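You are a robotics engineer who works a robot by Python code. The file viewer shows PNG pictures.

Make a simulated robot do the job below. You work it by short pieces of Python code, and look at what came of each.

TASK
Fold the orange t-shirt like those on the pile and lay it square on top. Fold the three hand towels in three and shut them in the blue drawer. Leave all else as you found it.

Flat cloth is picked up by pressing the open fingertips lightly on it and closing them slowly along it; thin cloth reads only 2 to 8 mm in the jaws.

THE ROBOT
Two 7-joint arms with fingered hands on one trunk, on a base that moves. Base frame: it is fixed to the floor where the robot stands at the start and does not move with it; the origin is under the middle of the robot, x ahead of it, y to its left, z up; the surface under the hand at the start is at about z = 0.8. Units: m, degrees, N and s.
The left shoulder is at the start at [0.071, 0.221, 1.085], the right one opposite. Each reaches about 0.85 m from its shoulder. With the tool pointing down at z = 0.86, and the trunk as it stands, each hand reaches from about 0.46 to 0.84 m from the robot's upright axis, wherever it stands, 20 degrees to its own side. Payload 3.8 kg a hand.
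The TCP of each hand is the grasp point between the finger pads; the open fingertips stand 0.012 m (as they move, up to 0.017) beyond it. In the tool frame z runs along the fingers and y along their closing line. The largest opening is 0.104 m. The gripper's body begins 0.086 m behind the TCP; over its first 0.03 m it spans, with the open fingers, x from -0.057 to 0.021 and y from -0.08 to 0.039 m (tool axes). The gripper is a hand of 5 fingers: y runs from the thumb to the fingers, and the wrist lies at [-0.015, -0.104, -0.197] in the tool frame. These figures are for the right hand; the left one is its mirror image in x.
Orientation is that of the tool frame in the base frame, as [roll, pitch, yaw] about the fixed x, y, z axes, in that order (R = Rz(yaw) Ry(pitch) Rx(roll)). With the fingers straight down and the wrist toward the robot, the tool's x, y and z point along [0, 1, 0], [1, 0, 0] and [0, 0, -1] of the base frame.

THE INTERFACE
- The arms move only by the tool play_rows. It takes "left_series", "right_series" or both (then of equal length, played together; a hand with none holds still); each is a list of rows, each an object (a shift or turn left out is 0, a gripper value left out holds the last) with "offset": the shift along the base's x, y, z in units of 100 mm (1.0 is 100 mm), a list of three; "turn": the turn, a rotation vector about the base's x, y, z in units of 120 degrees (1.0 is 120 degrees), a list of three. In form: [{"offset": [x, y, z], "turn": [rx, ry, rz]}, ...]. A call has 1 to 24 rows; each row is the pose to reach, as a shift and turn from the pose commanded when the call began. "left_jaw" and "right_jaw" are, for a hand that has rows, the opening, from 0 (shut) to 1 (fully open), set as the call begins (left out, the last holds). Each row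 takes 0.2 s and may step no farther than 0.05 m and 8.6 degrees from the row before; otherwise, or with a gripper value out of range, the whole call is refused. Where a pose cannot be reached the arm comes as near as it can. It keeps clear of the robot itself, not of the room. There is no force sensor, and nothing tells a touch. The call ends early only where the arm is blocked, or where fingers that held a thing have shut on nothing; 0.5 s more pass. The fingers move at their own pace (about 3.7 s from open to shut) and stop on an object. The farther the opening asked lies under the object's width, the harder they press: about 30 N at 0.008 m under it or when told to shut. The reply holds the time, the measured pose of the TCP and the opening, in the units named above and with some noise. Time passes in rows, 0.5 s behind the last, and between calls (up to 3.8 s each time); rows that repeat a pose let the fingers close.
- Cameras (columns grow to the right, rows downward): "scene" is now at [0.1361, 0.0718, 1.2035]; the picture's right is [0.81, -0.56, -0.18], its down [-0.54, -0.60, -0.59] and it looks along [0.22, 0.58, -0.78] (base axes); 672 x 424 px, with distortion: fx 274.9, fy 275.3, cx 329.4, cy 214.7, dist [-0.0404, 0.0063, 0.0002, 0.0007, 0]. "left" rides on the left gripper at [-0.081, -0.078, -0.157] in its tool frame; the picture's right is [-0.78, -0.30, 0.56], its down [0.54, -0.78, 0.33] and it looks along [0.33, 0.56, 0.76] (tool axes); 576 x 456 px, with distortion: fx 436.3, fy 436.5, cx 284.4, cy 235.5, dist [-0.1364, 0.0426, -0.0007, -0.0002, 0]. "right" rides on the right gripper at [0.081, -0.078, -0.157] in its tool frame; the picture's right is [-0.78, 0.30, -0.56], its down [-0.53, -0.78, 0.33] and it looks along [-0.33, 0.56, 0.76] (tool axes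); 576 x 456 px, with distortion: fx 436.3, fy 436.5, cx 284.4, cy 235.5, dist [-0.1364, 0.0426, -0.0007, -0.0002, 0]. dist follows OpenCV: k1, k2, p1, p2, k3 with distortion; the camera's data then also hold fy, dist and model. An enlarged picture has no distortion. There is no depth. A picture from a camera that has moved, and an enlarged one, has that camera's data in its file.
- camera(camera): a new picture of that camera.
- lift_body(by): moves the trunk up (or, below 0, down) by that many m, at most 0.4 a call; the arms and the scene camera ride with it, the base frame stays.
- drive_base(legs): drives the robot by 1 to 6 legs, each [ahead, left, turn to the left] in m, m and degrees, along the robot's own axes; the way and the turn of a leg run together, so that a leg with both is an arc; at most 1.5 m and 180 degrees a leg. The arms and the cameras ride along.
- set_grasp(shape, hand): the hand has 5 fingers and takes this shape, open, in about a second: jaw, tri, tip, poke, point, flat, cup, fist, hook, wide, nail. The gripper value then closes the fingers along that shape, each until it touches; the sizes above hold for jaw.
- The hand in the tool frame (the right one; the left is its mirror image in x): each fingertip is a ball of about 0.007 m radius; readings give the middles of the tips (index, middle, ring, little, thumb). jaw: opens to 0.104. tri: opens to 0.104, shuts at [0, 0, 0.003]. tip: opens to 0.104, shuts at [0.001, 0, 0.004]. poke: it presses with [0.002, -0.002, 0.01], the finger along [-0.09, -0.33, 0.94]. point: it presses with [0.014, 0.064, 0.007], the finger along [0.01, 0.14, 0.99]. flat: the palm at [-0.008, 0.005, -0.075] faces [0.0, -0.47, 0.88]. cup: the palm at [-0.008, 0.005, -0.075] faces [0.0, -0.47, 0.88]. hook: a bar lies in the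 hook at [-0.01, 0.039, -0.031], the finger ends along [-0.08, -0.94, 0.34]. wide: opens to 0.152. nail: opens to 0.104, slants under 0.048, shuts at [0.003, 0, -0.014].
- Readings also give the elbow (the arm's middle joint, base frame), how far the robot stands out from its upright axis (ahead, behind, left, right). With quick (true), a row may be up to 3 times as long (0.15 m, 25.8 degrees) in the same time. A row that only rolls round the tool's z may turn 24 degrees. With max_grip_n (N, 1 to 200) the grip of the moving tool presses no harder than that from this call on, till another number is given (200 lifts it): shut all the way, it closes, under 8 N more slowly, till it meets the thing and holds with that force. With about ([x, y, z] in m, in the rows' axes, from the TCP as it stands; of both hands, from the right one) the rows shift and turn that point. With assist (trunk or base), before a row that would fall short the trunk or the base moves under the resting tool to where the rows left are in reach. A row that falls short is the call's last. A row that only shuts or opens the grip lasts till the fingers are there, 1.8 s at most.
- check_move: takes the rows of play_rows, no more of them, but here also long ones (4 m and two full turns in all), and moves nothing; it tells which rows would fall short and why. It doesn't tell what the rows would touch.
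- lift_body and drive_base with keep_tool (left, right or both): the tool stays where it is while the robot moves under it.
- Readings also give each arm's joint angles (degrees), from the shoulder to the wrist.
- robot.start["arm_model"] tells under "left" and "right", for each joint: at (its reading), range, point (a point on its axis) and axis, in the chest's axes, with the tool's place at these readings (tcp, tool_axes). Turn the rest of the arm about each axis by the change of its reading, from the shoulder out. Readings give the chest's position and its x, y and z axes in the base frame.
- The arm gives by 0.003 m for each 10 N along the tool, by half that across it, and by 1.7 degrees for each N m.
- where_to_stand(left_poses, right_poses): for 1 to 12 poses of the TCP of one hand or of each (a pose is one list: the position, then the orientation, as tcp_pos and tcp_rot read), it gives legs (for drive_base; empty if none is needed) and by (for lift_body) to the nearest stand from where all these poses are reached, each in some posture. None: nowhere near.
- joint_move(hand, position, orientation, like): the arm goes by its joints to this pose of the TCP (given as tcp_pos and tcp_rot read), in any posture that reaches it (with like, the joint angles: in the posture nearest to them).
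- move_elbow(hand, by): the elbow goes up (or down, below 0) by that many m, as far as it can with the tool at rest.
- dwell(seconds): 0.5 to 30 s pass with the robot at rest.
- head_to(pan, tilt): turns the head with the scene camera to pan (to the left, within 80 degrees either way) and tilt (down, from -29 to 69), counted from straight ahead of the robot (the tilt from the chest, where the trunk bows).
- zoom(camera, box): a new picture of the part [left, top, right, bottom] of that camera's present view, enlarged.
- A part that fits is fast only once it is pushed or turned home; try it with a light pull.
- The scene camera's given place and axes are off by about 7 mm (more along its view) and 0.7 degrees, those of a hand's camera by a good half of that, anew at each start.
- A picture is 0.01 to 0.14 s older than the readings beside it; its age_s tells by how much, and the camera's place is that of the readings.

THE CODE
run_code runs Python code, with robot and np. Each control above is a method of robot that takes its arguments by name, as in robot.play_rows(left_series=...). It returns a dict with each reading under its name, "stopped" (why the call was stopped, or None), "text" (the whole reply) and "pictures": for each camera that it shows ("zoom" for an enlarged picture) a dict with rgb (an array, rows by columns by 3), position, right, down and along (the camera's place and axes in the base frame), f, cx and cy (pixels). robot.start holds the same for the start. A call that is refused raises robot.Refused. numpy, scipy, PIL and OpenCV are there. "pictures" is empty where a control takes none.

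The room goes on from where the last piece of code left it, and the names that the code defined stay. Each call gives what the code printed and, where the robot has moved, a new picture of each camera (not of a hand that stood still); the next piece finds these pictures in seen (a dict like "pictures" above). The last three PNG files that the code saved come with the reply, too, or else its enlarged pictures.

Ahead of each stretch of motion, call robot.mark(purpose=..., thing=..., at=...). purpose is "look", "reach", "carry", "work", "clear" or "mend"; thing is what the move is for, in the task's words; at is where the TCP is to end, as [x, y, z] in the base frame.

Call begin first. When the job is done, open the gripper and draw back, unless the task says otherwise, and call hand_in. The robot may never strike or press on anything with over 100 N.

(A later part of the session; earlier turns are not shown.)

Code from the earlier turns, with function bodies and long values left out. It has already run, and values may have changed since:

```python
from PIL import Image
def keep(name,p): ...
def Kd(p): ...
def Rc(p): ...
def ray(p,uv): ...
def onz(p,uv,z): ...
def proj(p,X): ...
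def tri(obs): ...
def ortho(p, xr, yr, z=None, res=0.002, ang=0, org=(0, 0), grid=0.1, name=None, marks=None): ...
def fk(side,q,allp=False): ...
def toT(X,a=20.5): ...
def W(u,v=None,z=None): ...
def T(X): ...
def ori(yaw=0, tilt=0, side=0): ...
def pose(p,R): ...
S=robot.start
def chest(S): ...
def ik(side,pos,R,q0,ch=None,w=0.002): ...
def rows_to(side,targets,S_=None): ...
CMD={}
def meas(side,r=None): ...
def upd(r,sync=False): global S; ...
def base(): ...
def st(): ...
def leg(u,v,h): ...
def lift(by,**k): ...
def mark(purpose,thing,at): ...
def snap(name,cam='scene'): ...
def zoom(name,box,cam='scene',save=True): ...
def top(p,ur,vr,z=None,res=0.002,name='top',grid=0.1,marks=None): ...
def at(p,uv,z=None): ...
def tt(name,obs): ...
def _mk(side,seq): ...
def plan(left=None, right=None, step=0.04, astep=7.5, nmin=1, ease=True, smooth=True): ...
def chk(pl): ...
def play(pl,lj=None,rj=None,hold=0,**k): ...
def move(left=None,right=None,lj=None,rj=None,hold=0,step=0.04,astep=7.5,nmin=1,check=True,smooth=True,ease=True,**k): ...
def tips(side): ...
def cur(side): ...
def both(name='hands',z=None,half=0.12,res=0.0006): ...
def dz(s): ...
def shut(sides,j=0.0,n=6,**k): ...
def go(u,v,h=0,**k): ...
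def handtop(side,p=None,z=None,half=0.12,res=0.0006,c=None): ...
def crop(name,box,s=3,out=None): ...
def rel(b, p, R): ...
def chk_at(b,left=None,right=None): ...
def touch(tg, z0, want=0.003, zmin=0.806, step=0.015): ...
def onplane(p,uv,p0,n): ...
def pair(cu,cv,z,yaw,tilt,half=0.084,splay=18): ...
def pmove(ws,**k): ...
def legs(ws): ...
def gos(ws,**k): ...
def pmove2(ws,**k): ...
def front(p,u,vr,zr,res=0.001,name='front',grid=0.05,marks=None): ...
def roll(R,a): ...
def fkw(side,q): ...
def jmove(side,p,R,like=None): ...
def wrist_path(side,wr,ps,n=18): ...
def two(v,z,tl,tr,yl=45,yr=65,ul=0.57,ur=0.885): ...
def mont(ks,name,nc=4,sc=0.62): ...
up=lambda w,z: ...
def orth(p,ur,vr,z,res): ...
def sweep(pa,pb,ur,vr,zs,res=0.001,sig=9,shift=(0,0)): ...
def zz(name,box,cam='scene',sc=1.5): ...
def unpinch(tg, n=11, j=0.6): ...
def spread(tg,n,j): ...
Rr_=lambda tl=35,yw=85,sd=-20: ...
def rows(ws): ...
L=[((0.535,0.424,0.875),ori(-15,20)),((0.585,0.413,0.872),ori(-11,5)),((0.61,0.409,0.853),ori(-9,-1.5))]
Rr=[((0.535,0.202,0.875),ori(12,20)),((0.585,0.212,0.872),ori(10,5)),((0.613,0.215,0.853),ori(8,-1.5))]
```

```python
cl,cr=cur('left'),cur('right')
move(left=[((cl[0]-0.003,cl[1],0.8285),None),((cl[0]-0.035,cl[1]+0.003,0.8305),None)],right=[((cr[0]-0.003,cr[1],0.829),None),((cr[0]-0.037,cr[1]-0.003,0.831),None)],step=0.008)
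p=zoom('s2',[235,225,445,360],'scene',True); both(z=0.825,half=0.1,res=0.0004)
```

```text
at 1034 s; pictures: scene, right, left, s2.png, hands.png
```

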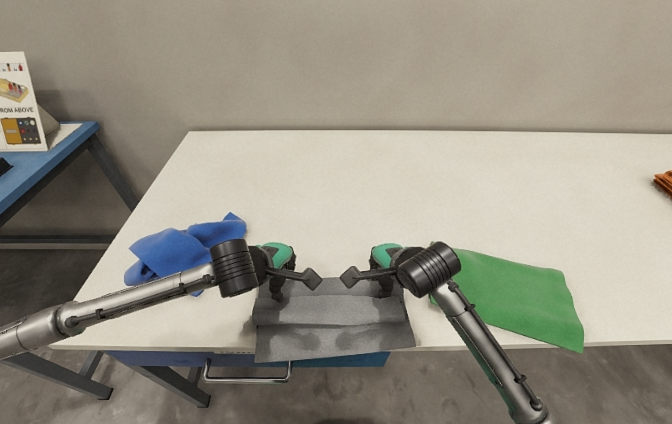

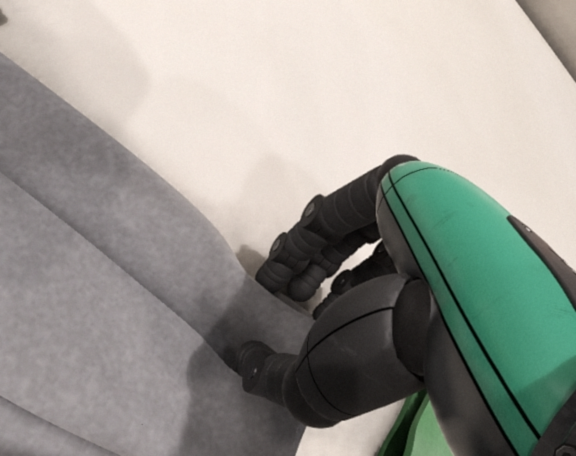

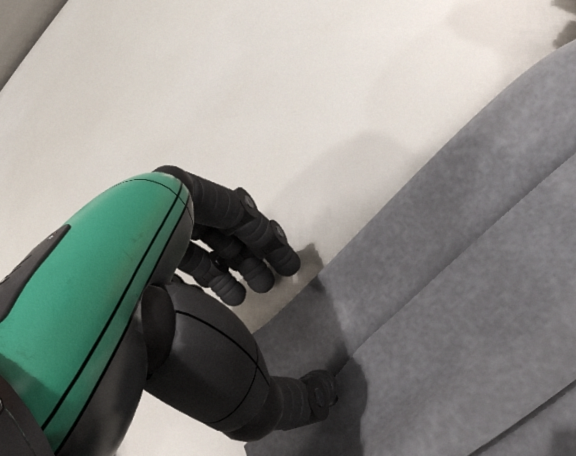

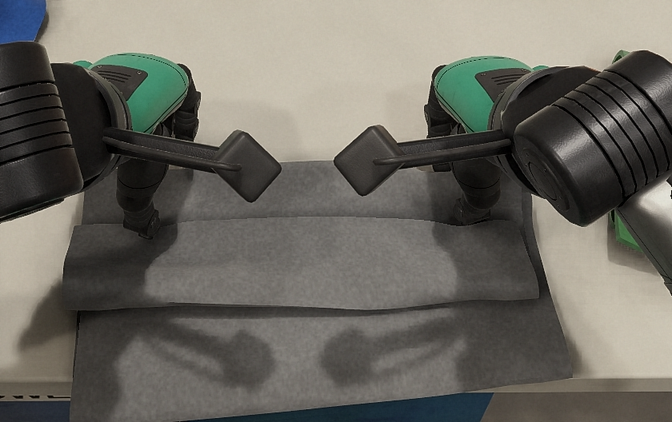

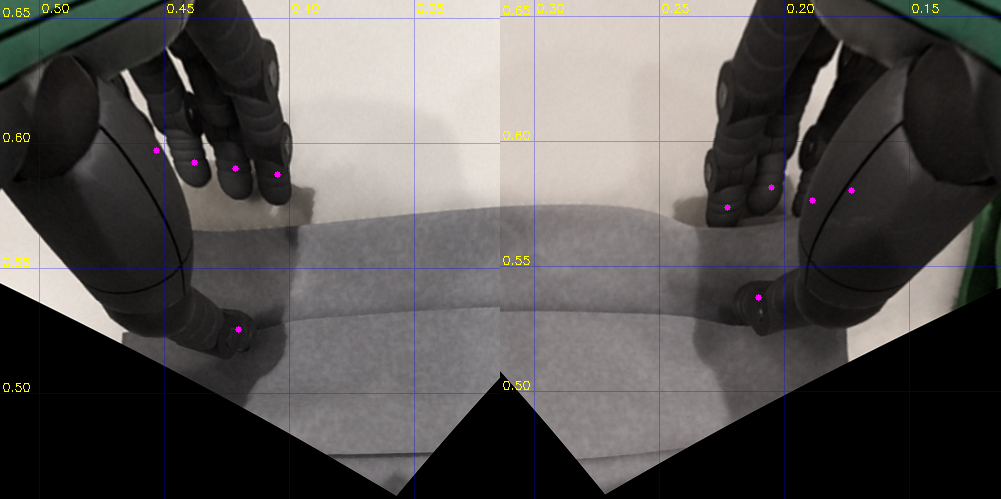

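```python
print(S['right_gripper_width'],S['right_fingertips'])
mark('mend','grey hand towel',(0.615,0.41,0.825))
cl,cr=cur('left'),cur('right')
move(left=[((cl[0]+0.002,cl[1],0.8235),None),((cl[0]+0.06,cl[1]-0.003,0.8235),None)],right=[((cr[0]+0.002,cr[1],0.8245),None),((cr[0]+0.037,cr[1]-0.002,0.8245),None)],step=0.012)
print(S['right_gripper_width'],S['right_fingertips'])
cl,cr=cur('left'),cur('right')
move(left=[((cl[0],cl[1],0.848),None)],right=[((cr[0]+0.003,cr[1],0.848),None)],step=0.012)
print(S['right_gripper_width'],S['right_fingertips'])
p=zoom('s2',[235,225,445,360],'scene',True); both(z=0.825,half=0.1,res=0.0004)
```

```text
0.0259 [[0.007, 0.0181, 0.0037], [-0.0115, 0.0232, 0.0037], [-0.027, 0.0159, -0.0004], [-0.0431, 0.017, -0.0108], [-0.0001, -0.0193, 0.003]]
0.0259 [[0.007, 0.0181, 0.0037], [-0.0115, 0.0232, 0.0037], [-0.027, 0.0159, -0.0004], [-0.0431, 0.017, -0.0108], [0.0004, -0.021, 0.0033]]
0.04 [[0.006, 0.0277, 0.0044], [-0.0106, 0.0285, 0.0038], [-0.027, 0.029, 0.0008], [-0.0432, 0.0299, -0.0122], [-0.0003, -0.0294, 0.0027]]
at 1037 s; pictures: scene, right, left, s2.png, hands.png
```

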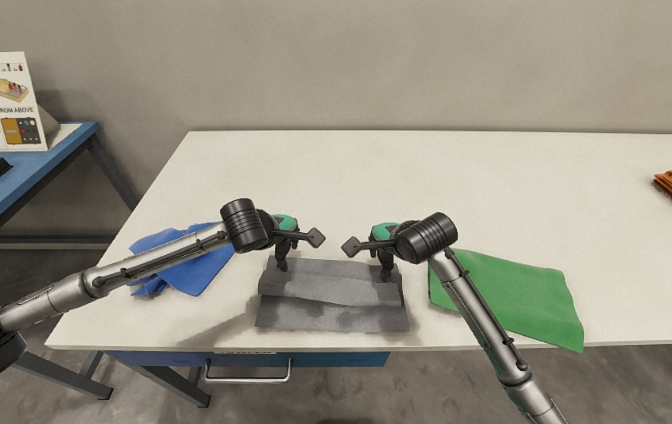

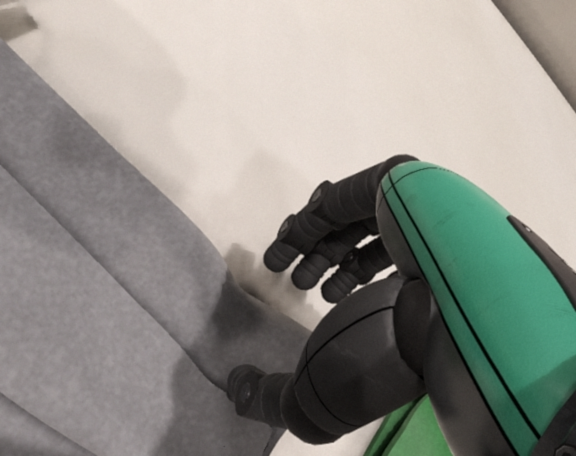

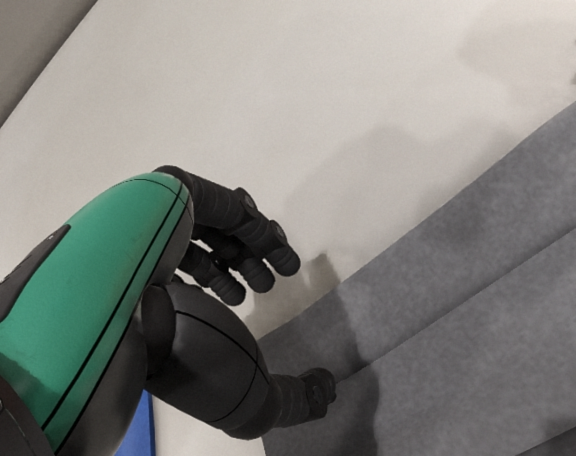

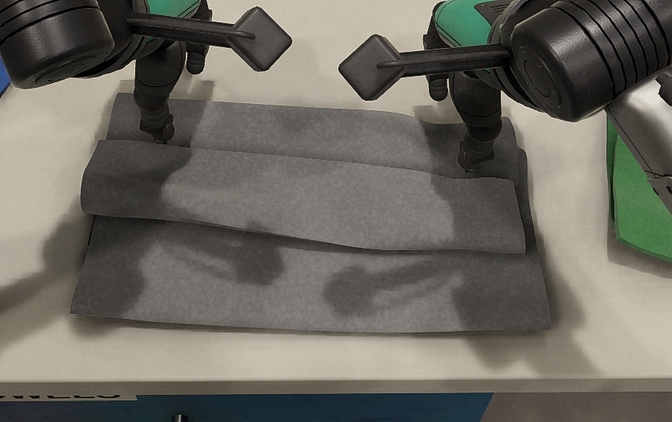

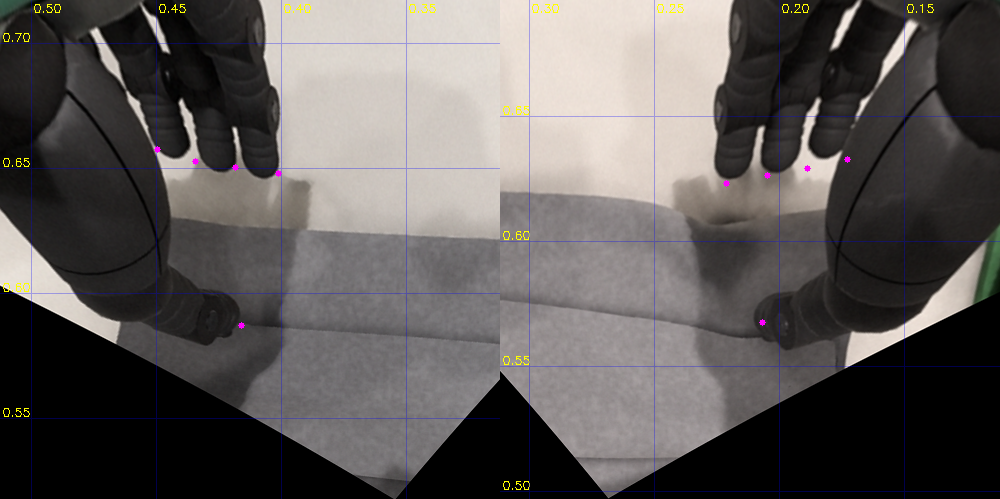

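```python
mark('work','grey hand towel',(0.607,0.423,0.823))
L=[((0.6085,0.423,0.846),ori(-7,-10))]; Rr=[((0.589,0.233,0.846),ori(3,-10))]
print(chk(plan(L+[((0.608,0.423,0.823),None),((0.56,0.428,0.824),ori(-7,-2.5))],Rr+[((0.589,0.233,0.823),None),((0.54,0.23,0.824),ori(3,-2.5))]))[:300])
move(left=L,right=Rr,lj=0.07,rj=0.07,nmin=7)
print(np.round(tips('left'),4)); print(np.round(tips('right'),4)); both(z=0.824,half=0.08,res=0.0003)
```

```text
every row is in reach
[[0.6184 0.4165 0.8404]
 [0.6207 0.4339 0.8404]
 [0.6253 0.4488 0.843 ]
 [0.6297 0.4647 0.8542]
 [0.6009 0.4244 0.8465]]
[[0.5994 0.2398 0.8402]
 [0.6015 0.2236 0.8407]
 [0.6024 0.2073 0.8435]
 [0.6075 0.1913 0.8549]
 [0.5774 0.2337 0.8445]]
at 1039 s; pictures: scene, right, left, hands.png
```

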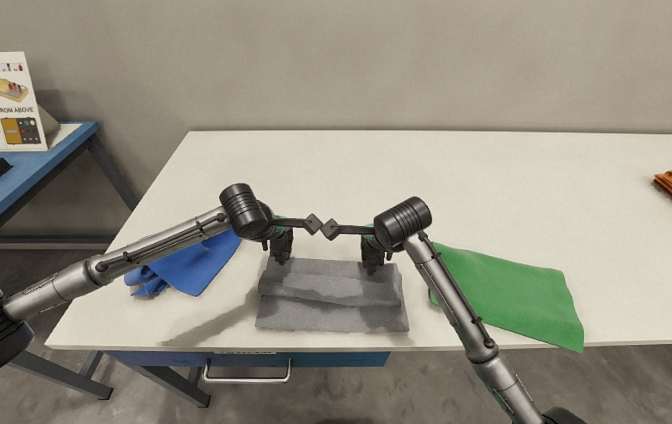

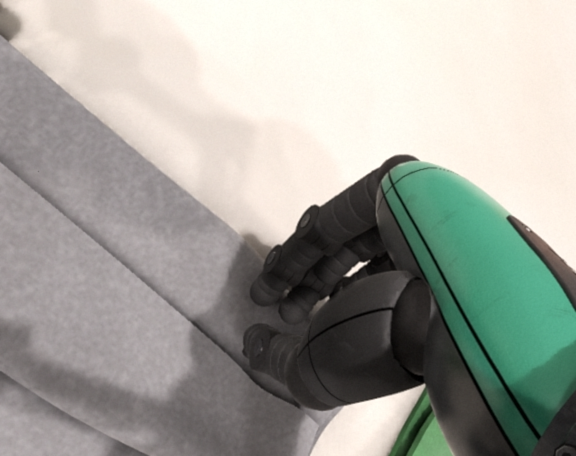

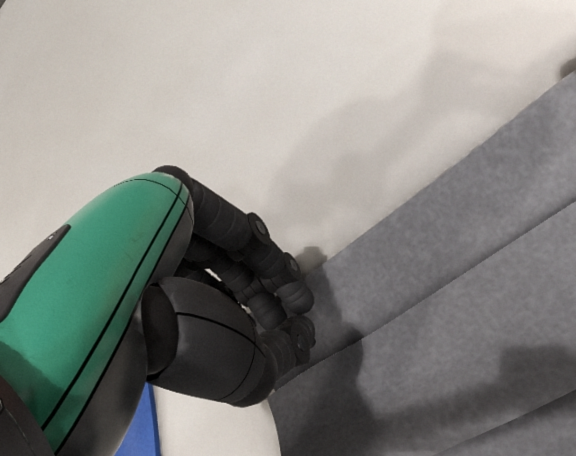

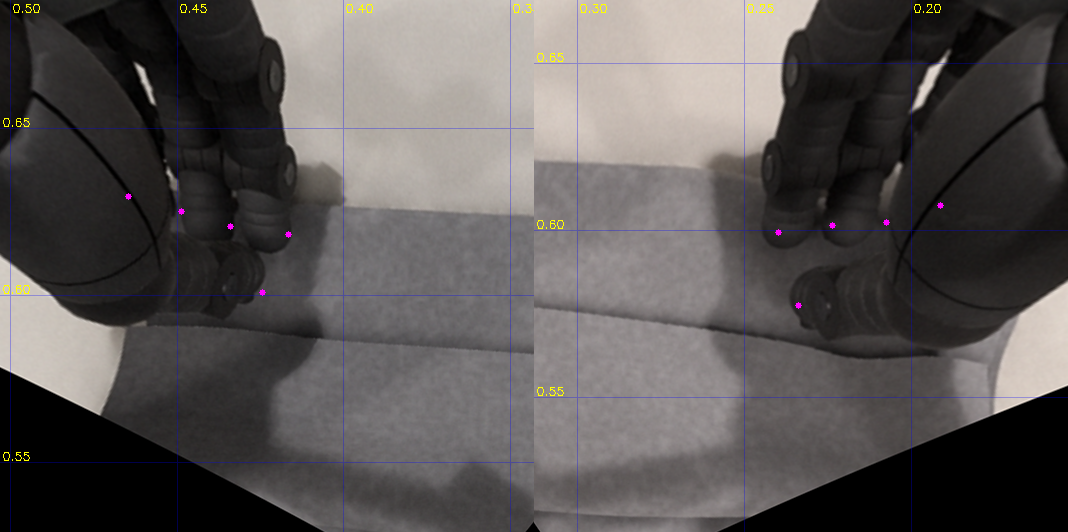

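```python
touch({'left':(0.6055,0.425),'right':(0.587,0.229)},{'left':0.8235,'right':0.8240},want=0.0028,zmin=0.816)
def sweep_rows(side,yaw,s0,s1,h0,h1,drift=0.0):
    # fingers stay, thumb runs toward the robot h above them
    p,R=CMD[side]; f=p+R[:,1]*s0/2+R[:,2]*0.004
    n=int(round((s1-s0)/0.0281/0.2)); out=[]
    for i in range(1,n+1):
        s=s0+(s1-s0)*i/n; h=h0+(h1-h0)*i/n; Rn=ori(yaw,-np.degrees(np.arcsin(h/s)))
        y=Rn[:,1].copy(); y[2]=0; y/=np.linalg.norm(y)
        out.append((f+y*drift*i/n-Rn[:,1]*s/2-Rn[:,2]*0.004,Rn))
    return out
pl={'left':sweep_rows('left',-7,0.021,0.067,0.00365,0.004),'right':sweep_rows('right',3,0.021,0.067,0.00365,0.004)}
play(pl,lj=0.5,rj=0.5)
print(np.round(tips('left'),4)); print(np.round(tips('right'),4)); p=zoom('s2',[235,225,445,360],'scene',True)
```

```text
{'left': (0.8235, 0.0017), 'right': (0.824, 0.0015)}
{'left': (np.float64(0.8224), 0.0019), 'right': (np.float64(0.8227), 0.0017)}
{'left': (np.float64(0.8224), 0.0019), 'right': (np.float64(0.8216), 0.002)}
[[0.6007 0.418  0.8202]
 [0.6043 0.4352 0.8202]
 [0.6033 0.4509 0.822 ]
 [0.6071 0.4667 0.8348]
 [0.5674 0.4271 0.8231]]
[[0.583  0.236  0.8192]
 [0.5854 0.219  0.8191]
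 [0.5831 0.202  0.8235]
 [0.5857 0.1868 0.8355]
 [0.5499 0.2295 0.8234]]
at 1043 s; pictures: scene, right, left, s2.png
```

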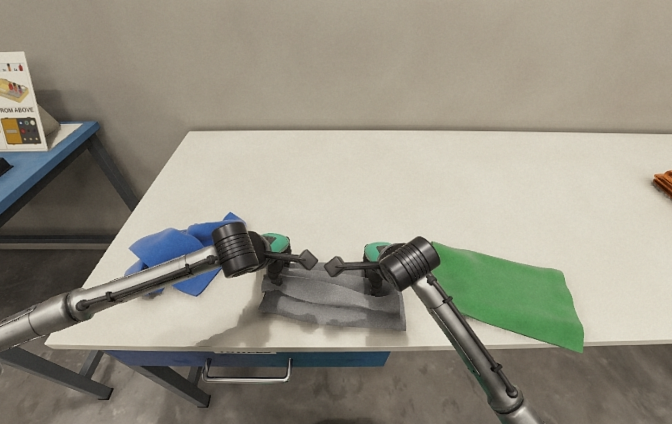

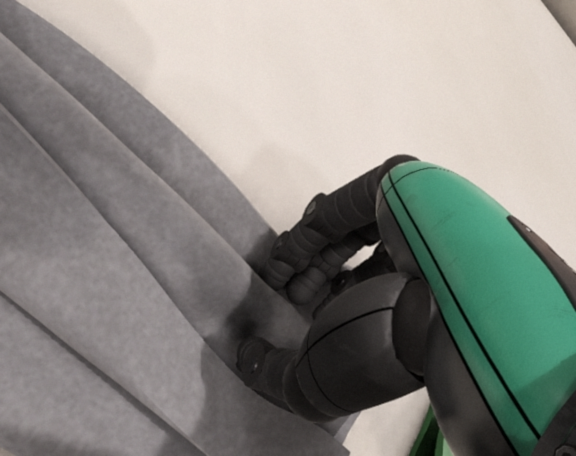

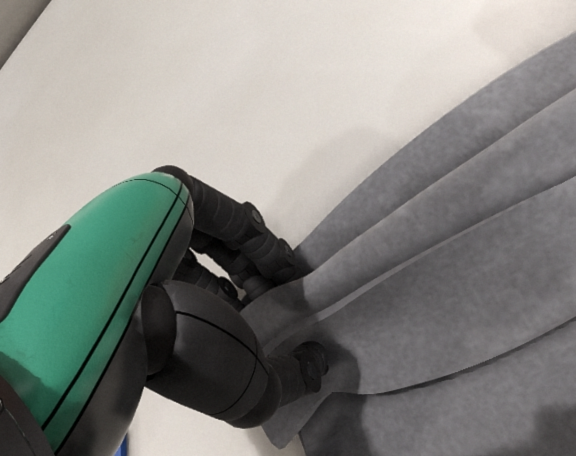

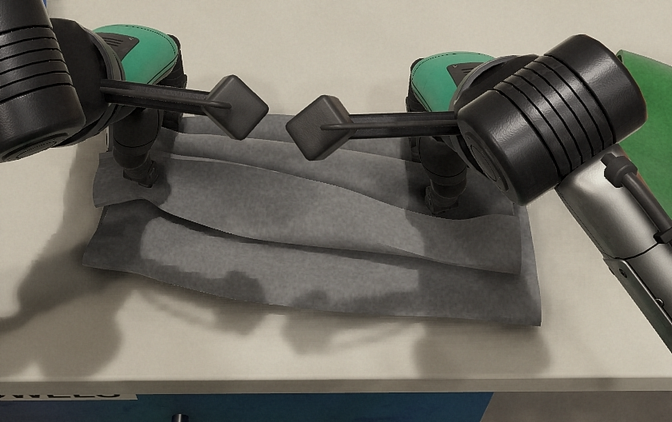

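```python
print(S['text']); st()
zz('lz',[180,180,520,456],'left'); zz('rz',[60,180,400,456],'right')
```

```text
t: 1042.8
left_tcp_pos: [0.4002, 0.6028, 0.8245]
left_tcp_rot: [-176.9, 0.1, 103.0]
left_gripper_width: 0.0263
left_shape: jaw
left_fingertips: [[-0.0064, 0.0174, 0.0034], [0.0111, 0.0188, 0.0033], [0.0266, 0.0157, 0.0016], [0.0427, 0.0168, -0.0113], [-0.0016, -0.0169, 0.0023]]
left_joint angles: [43.7, 45.5, -66.3, 114.9, 24.6, -71.1, 59.5]
left_elbow: [0.0449, 0.7969, 1.0452]
right_tcp_pos: [0.4502, 0.4103, 0.8242]
right_tcp_rot: [-176.7, -0.2, 113.6]
right_gripper_width: 0.0252
right_shape: jaw
right_fingertips: [[0.0063, 0.0191, 0.0039], [-0.0108, 0.0205, 0.0039], [-0.0277, 0.017, -0.0004], [-0.0429, 0.018, -0.0125], [0.0017, -0.0145, 0.0016]]
right_joint angles: [8.6, 17.0, -29.2, 117.9, 0.6, -83.2, 30.8]
right_elbow: [0.1911, 0.1009, 0.93]
left joints allow a turn about the tool's z of: [210.0, -120.0]
right joints allow a turn about the tool's z of: [70.0, -220.0]
trunk travel left (down, up): [-0.285, 0.171]
robot x, y, heading: [0.0156, 0.3478, 20.7]
stands out: [0.51, 0.38, 0.48, 0.36]
chest position: [0.0086, 0.3455, 1.2136]
chest axes: [[0.9346, 0.347, -0.078], [-0.348, 0.9375, 0.0], [0.0731, 0.0271, 0.997]]
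head pan, tilt: [-0.1, 41.9]
t 1042.8 base [0.135 0.321 0.4  ] trunk [-0.285, 0.171] chest [0.128 0.321 1.214] pitch 4.5
  left [0.5845 0.4265 0.8245] cmd [0.5821 0.4279 0.8226] rot [-176.9    0.1  103. ] w 0.0263 q [43.7, 45.5, -66.3, 114.9, 24.6, -71.1, 59.5] elb [0.32 0.73 1.05]
  right [0.5646 0.2286 0.8242] cmd [0.5635 0.2278 0.8218] rot [-176.7   -0.2  113.6] w 0.0252 q [8.6, 17.0, -29.2, 117.9, 0.6, -83.2, 30.8] elb [0.21 0.03 0.93]
at 1043 s; pictures: lz.png, rz.png
```

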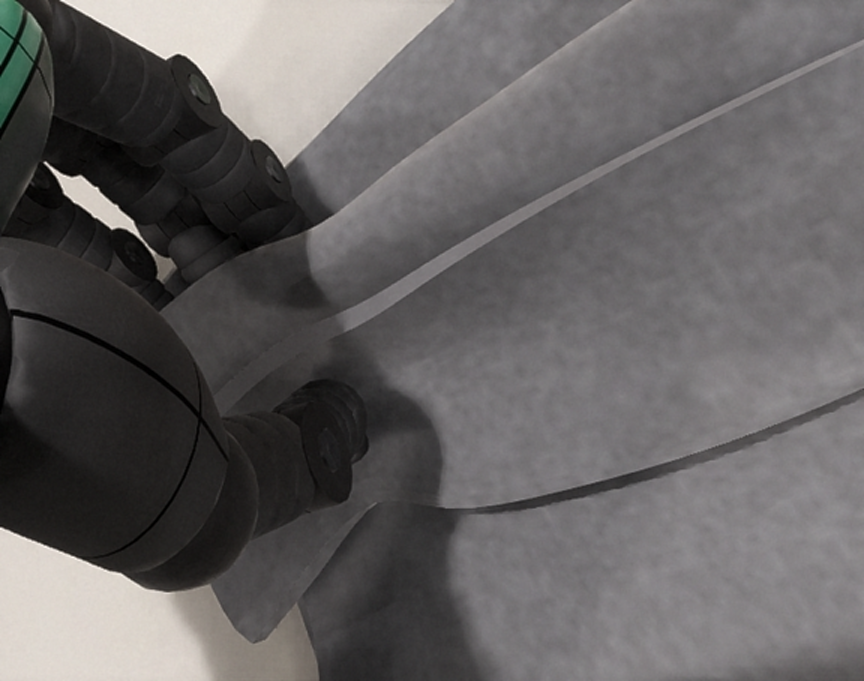

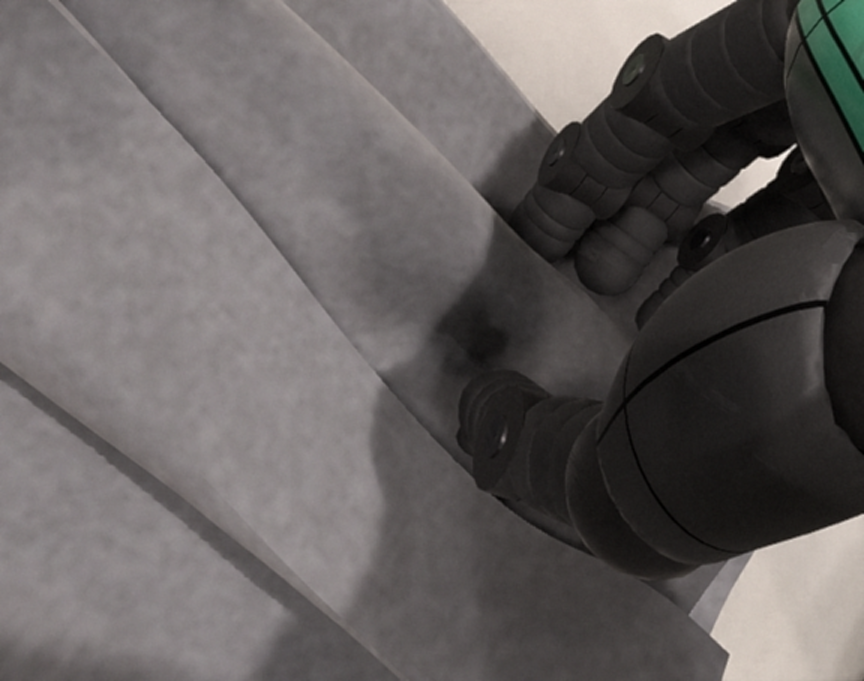

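```python
mark('mend','grey hand towel',(0.585,0.428,0.85))
cl,cr=cur('left'),cur('right')
move(left=[((cl[0]+0.002,cl[1],0.85),None)],right=[((cr[0]+0.002,cr[1],0.85),None)],step=0.006,lj=0.55,rj=0.55)
print(S['left_gripper_width'],S['right_gripper_width'])
p=zoom('s2',[235,225,445,360],'scene',True); both(z=0.825,half=0.1,res=0.0004)
```

```text
0.0572 0.0572
at 1045 s; pictures: scene, right, left, s2.png, hands.png
```

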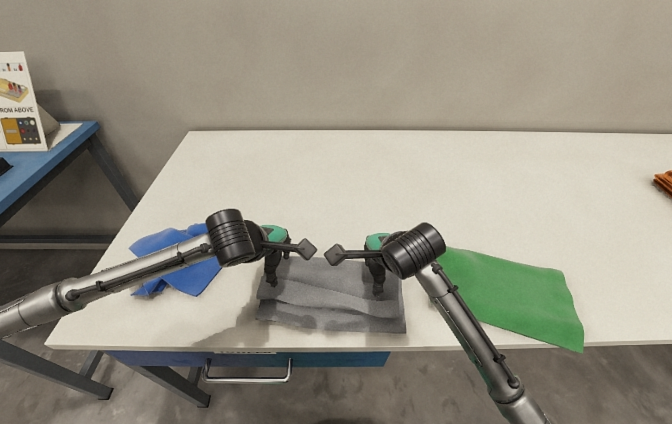

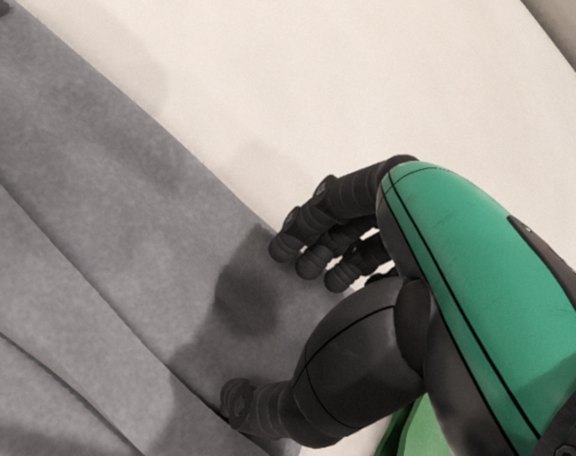

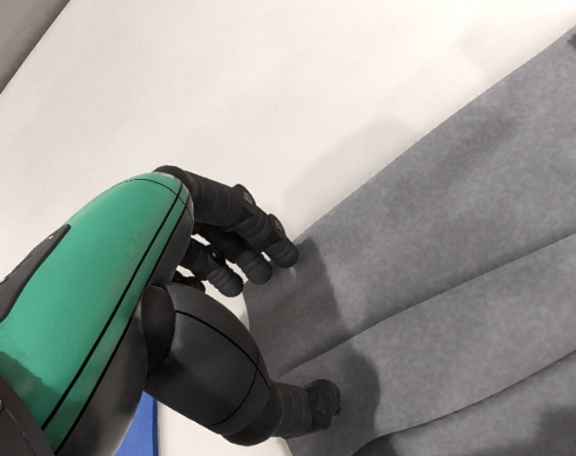

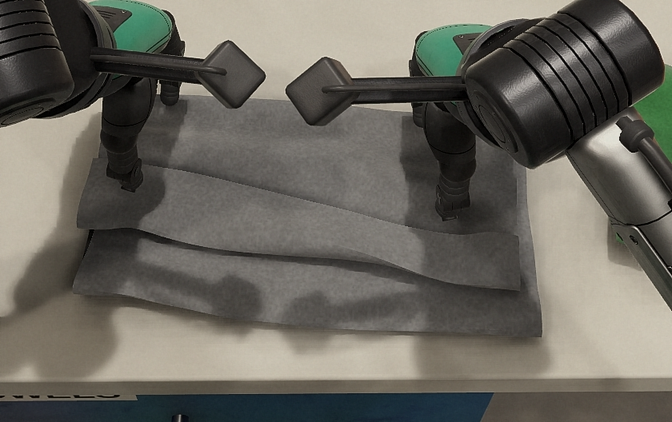

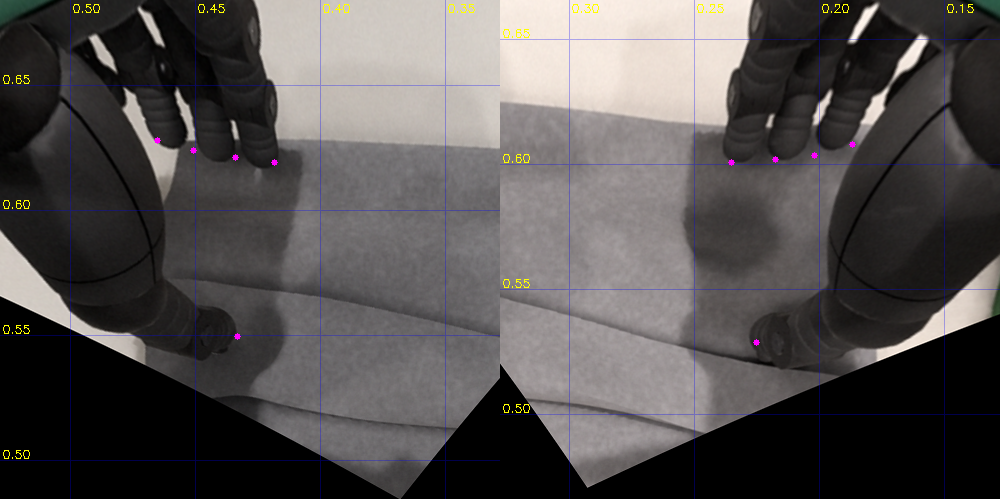

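```python
mark('work','grey hand towel',(0.597,0.423,0.823))
L=[((0.598,0.424,0.848),ori(-9,-4))]; Rr=[((0.556,0.222,0.848),ori(3,-3))]
print(chk(plan(L+[((0.598,0.424,0.823),None),((0.553,0.43,0.824),ori(-9,-1.5))],Rr+[((0.556,0.222,0.823),None),((0.519,0.22,0.824),ori(3,-1.5))]))[:300])
move(left=L,right=Rr,lj=0.16,rj=0.3,nmin=7)
print(np.round(tips('left'),4)); print(np.round(tips('right'),4)); both(z=0.822,half=0.08,res=0.0003)
```

```text
every row is in reach
[[0.614  0.4157 0.841 ]
 [0.6163 0.4323 0.8413]
 [0.6195 0.4487 0.8442]
 [0.6244 0.4636 0.8573]
 [0.5821 0.4264 0.8451]]
[[0.5793 0.2293 0.8418]
 [0.5797 0.2132 0.8417]
 [0.581  0.1971 0.8459]
 [0.5849 0.1807 0.8586]
 [0.5325 0.2211 0.8451]]
at 1047 s; pictures: scene, right, left, hands.png
```

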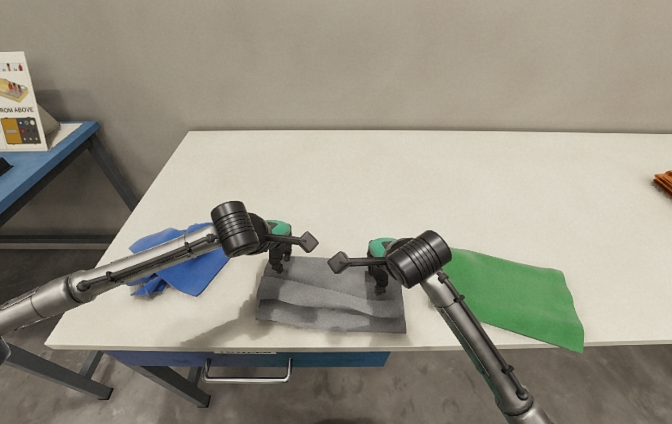

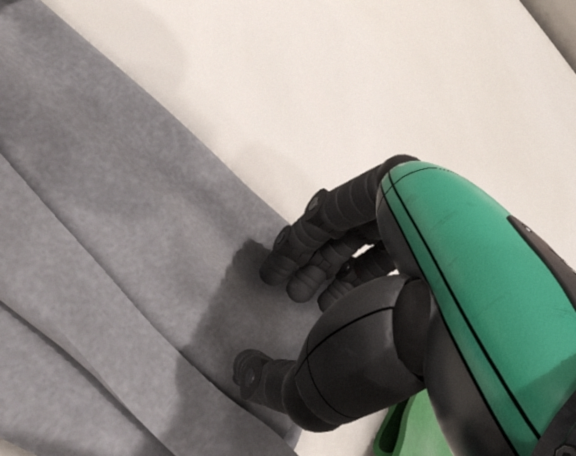

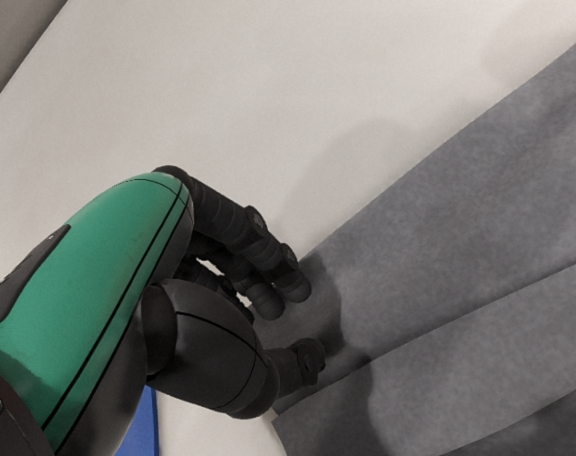

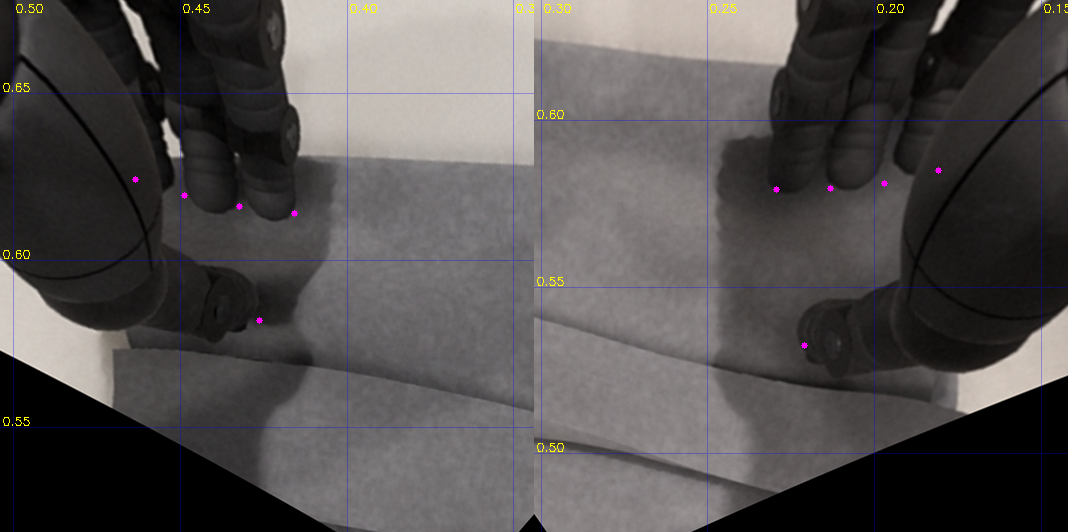

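```python
move(left=[((0.597,0.424,0.8232),None)],right=[((0.555,0.222,0.8240),None)],step=0.012); print(dz('left'),dz('right'))
pl={'left':sweep_rows('left',-9,0.032,0.119,0.0022,0.0012,drift=0.004),'right':sweep_rows('right',3,0.046,0.119,0.0024,0.0012,drift=0.012)}
n=max(map(len,pl.values())); pl={s:q+[q[-1]]*(n-len(q)) for s,q in pl.items()}
play(pl,lj=1.0,rj=1.0)
print(np.round(tips('left'),4)); print(np.round(tips('right'),4)); p=zoom('s2',[235,225,445,360],'scene',True)
```

```text
0.0010999999999999899 0.0010999999999999899
[[0.6166 0.4147 0.8204]
 [0.6191 0.4313 0.8185]
 [0.6226 0.4473 0.8222]
 [0.6228 0.463  0.841 ]
 [0.5003 0.4389 0.8205]]
[[0.5876 0.2302 0.8202]
 [0.5891 0.2128 0.8185]
 [0.5911 0.1961 0.8232]
 [0.5892 0.181  0.8427]
 [0.4702 0.2173 0.8233]]
at 1052 s; pictures: scene, right, left, s2.png
```

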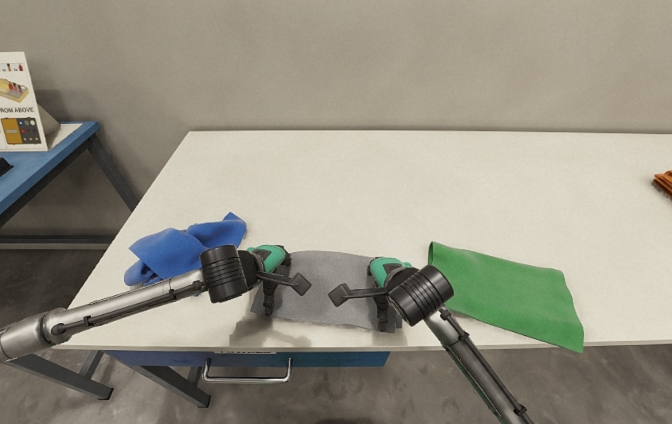

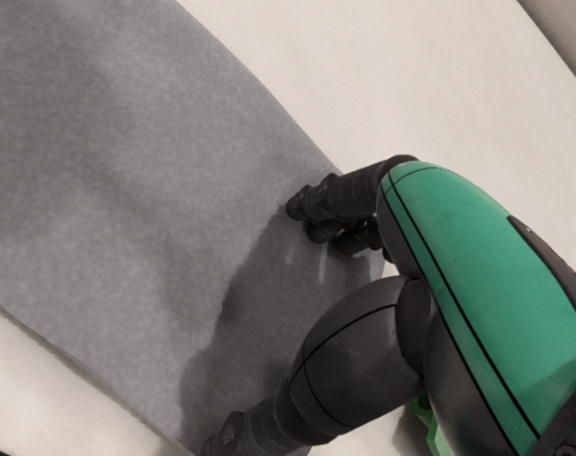

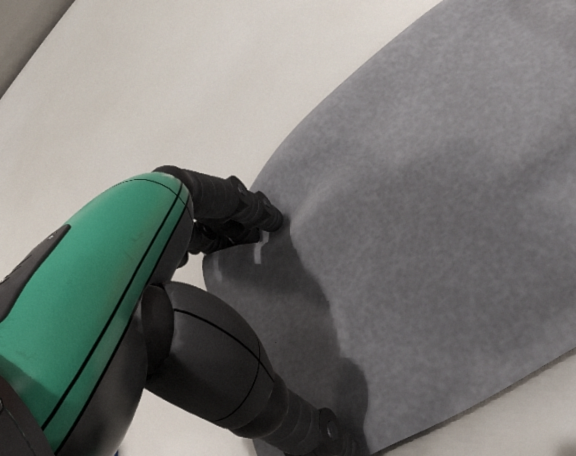

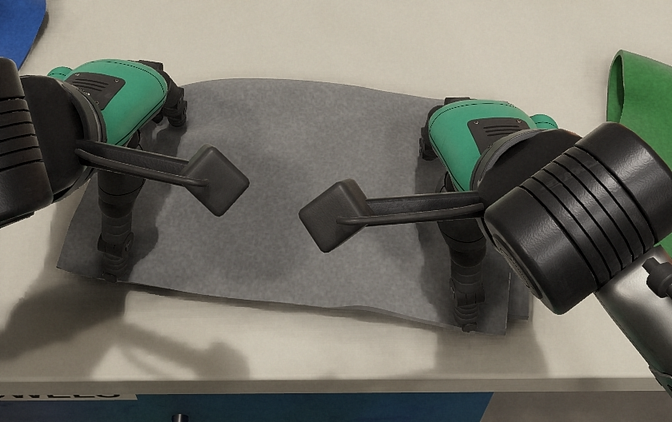

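```python
mark('clear','grey hand towel',(0.60,0.50,0.95))
cl,cr=cur('left'),cur('right')
move(left=[((cl[0]+0.002,cl[1],0.86),None),((0.59,0.47,0.95),ori(-10,10))],right=[((cr[0]+0.002,cr[1],0.86),None),((0.58,0.14,0.95),ori(10,10))])
pg=zoom('gz',[225,215,445,355],'scene',True)
top(pg,(0.42,0.70),(0.11,0.53),z=0.815,res=0.0006,name='gtop',grid=0.05)
zz('bz',[105,195,265,310],'scene')
st()
```

```text
t 1053.0 base [0.135 0.321 0.4  ] trunk [-0.285, 0.171] chest [0.129 0.321 1.214] pitch 4.5
  left [0.5912 0.4695 0.9493] cmd [0.59 0.47 0.95] rot [170.2   0.  100.3] w 0.1015 q [46.9, 61.9, -57.2, 132.6, 28.8, -68.6, 58.8] elb [0.29 0.79 1.1 ]
  right [0.5809 0.1393 0.9505] cmd [0.58 0.14 0.95] rot [170.1   0.  120.2] w 0.0972 q [6.0, 28.6, -9.0, 135.3, 19.5, -81.9, 18.5] elb [ 0.2  -0.04  0.95]
at 1054 s; pictures: scene, right, left, gz.png, gtop.png, bz.png
```

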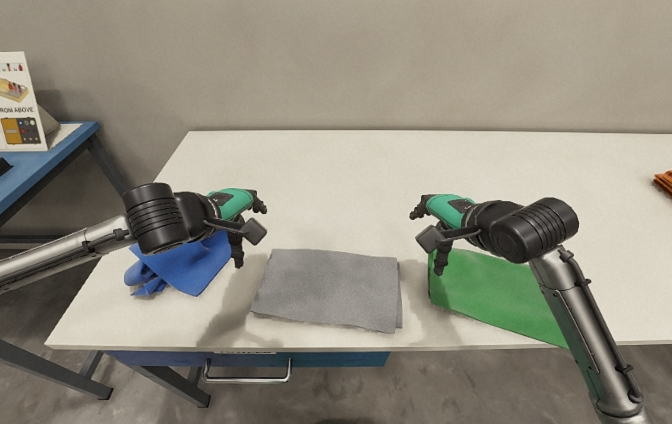

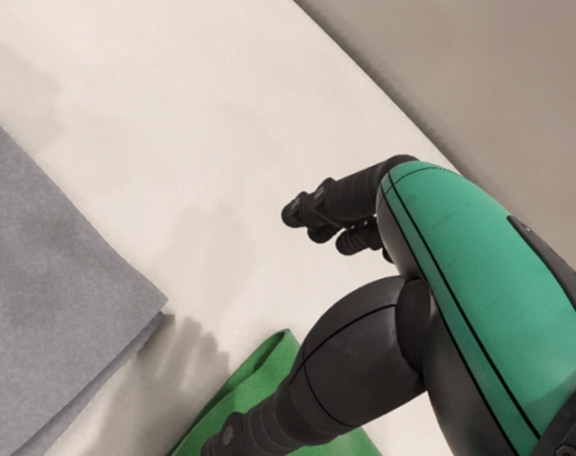

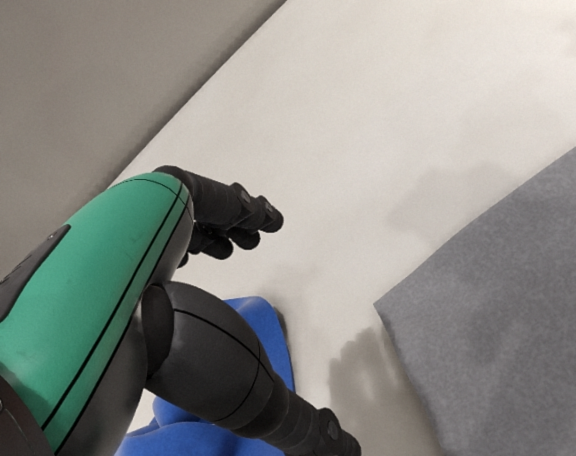

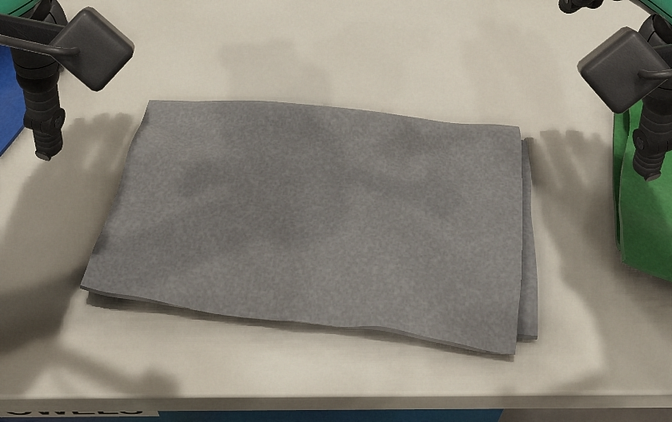

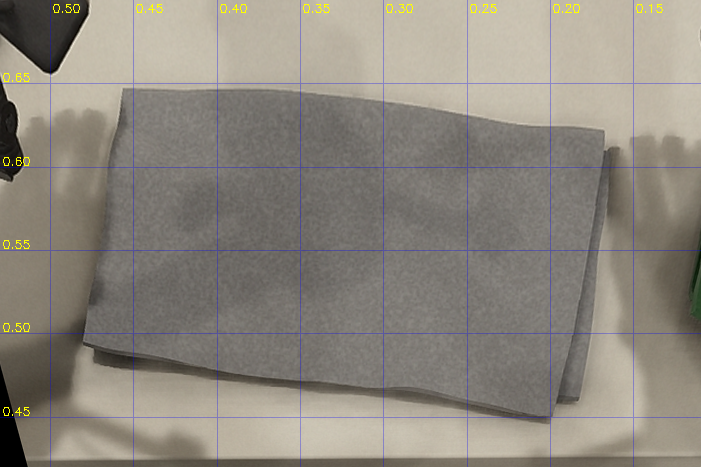

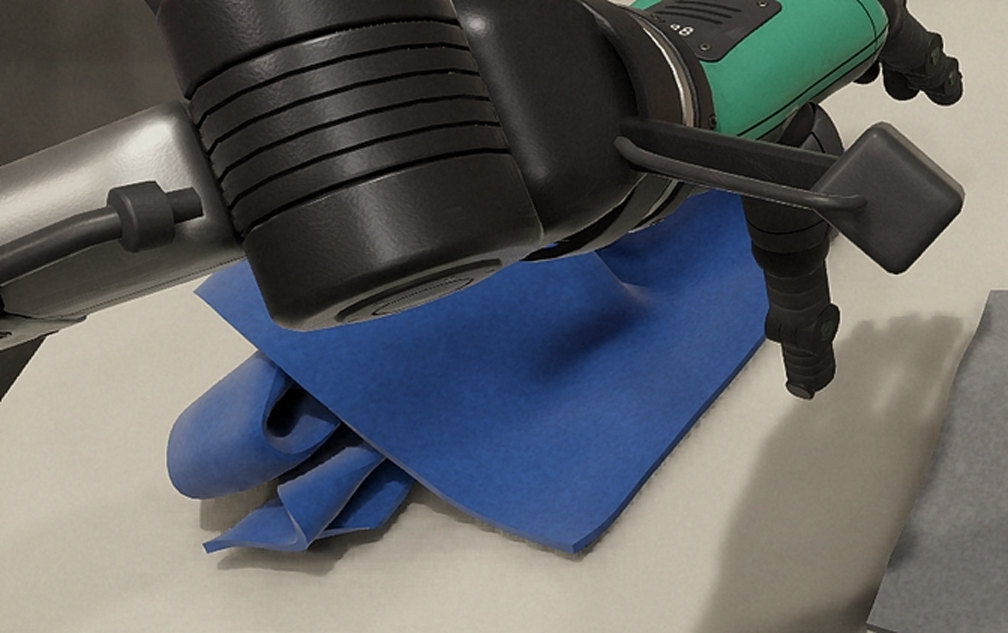

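```python
mark('reach','blue hand towel',(0.55,0.62,0.82))
go(0.07,0.64,0)
st()
p=zoom('b1',[255,185,415,305],'scene',False); Image.fromarray(p['rgb']).resize((1344,848),Image.LANCZOS).save('b1.png')
top(p,(0.48,0.84),(0.48,0.86),z=0.805,res=0.0005,name='b3',grid=0.05)
```

```text
t 1057.8 base [ 0.07   0.637 -0.7  ] trunk [-0.285, 0.171] chest [0.066 0.637 1.214] pitch 4.5
  left [0.5299 0.7805 0.949 ] cmd [0.5299 0.7805 0.949 ] rot [170.2   0.   99.7] w 0.1015 q [46.9, 61.9, -57.2, 132.6, 28.7, -68.6, 58.9] elb [0.23 1.1  1.1 ]
  right [0.5154 0.4506 0.9495] cmd [0.5154 0.4506 0.9495] rot [170.1  -0.1 119.6] w 0.0972 q [5.9, 28.6, -9.1, 135.3, 19.4, -81.8, 18.5] elb [0.14 0.28 0.95]
at 1058 s; pictures: scene, right, left, b1.png, b3.png
```

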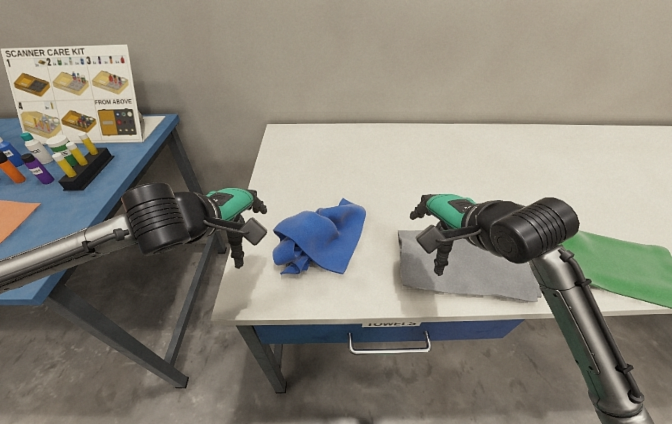

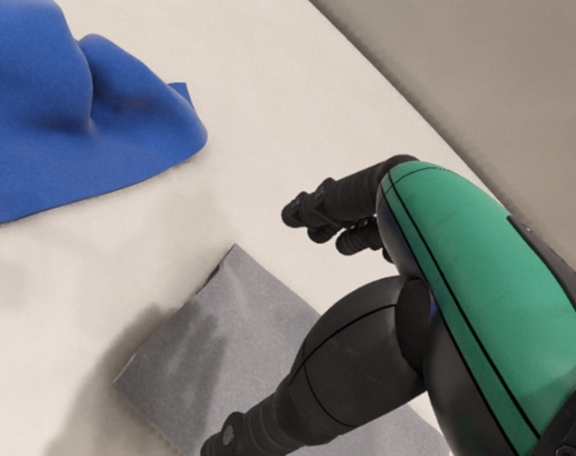

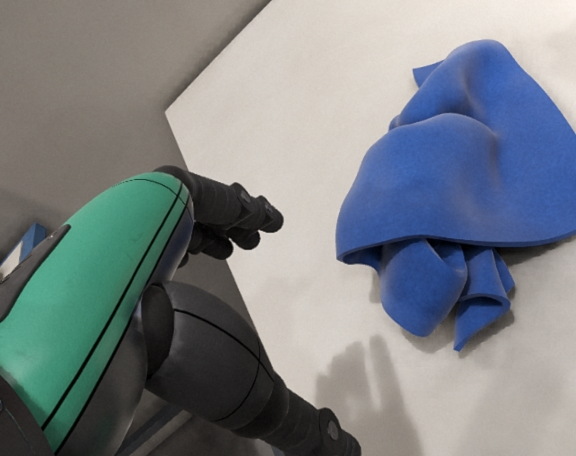

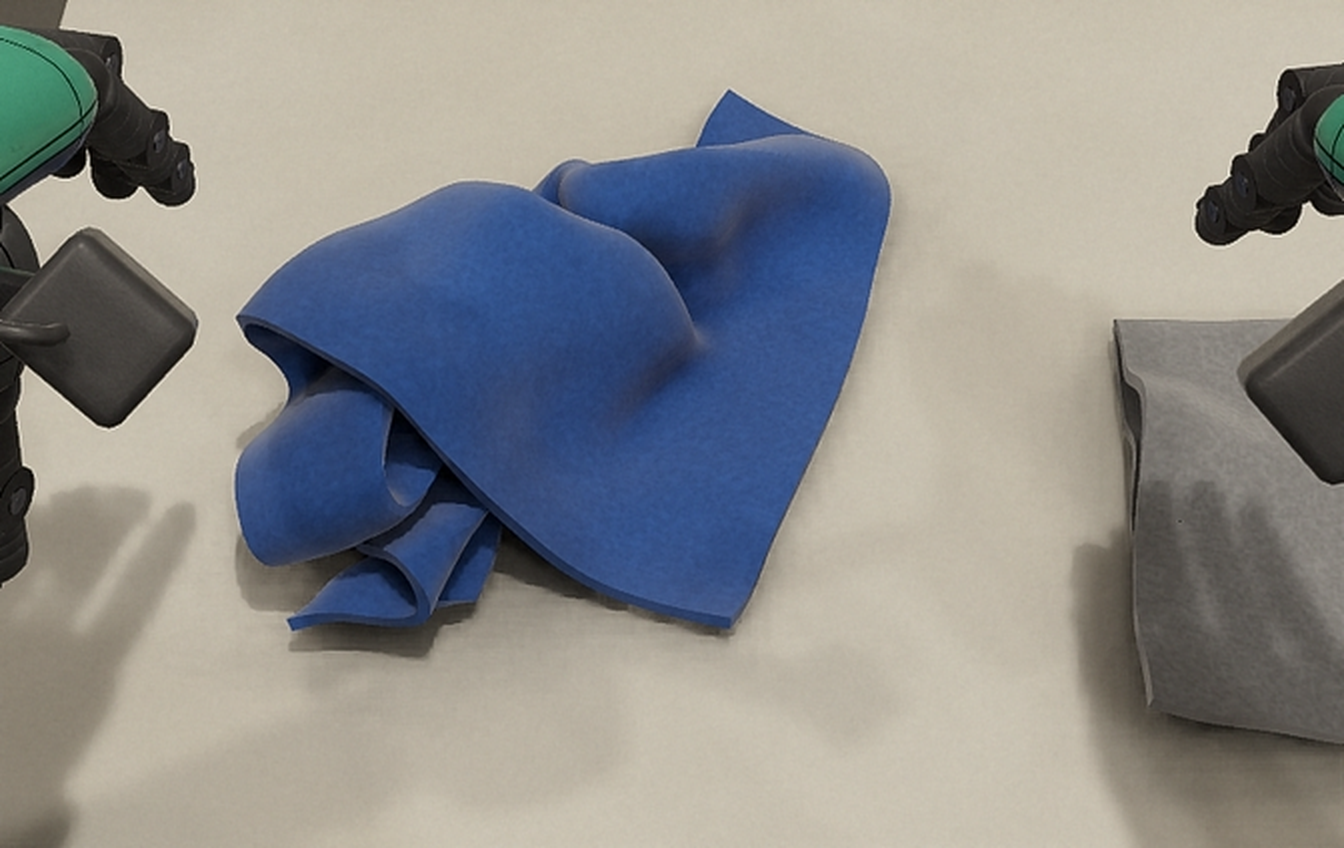

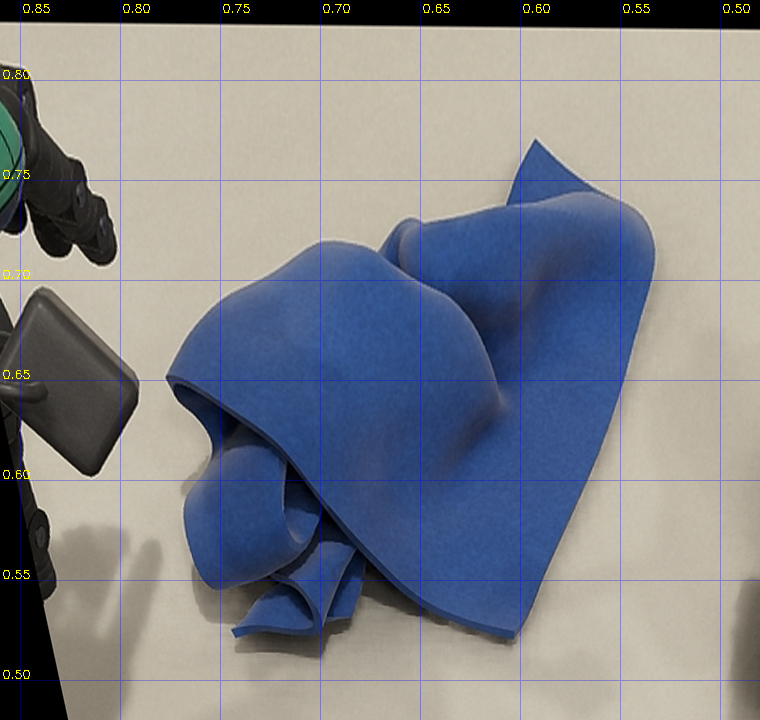

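```python
zz('bl',[400,190,576,330],'left')
a=zoom('bs',[295,250,355,285],'scene',False); Image.fromarray(a['rgb']).resize((1008,633),Image.LANCZOS).save('bs.png')
```

```text
at 1061 s; pictures: bl.png, bs.png
```

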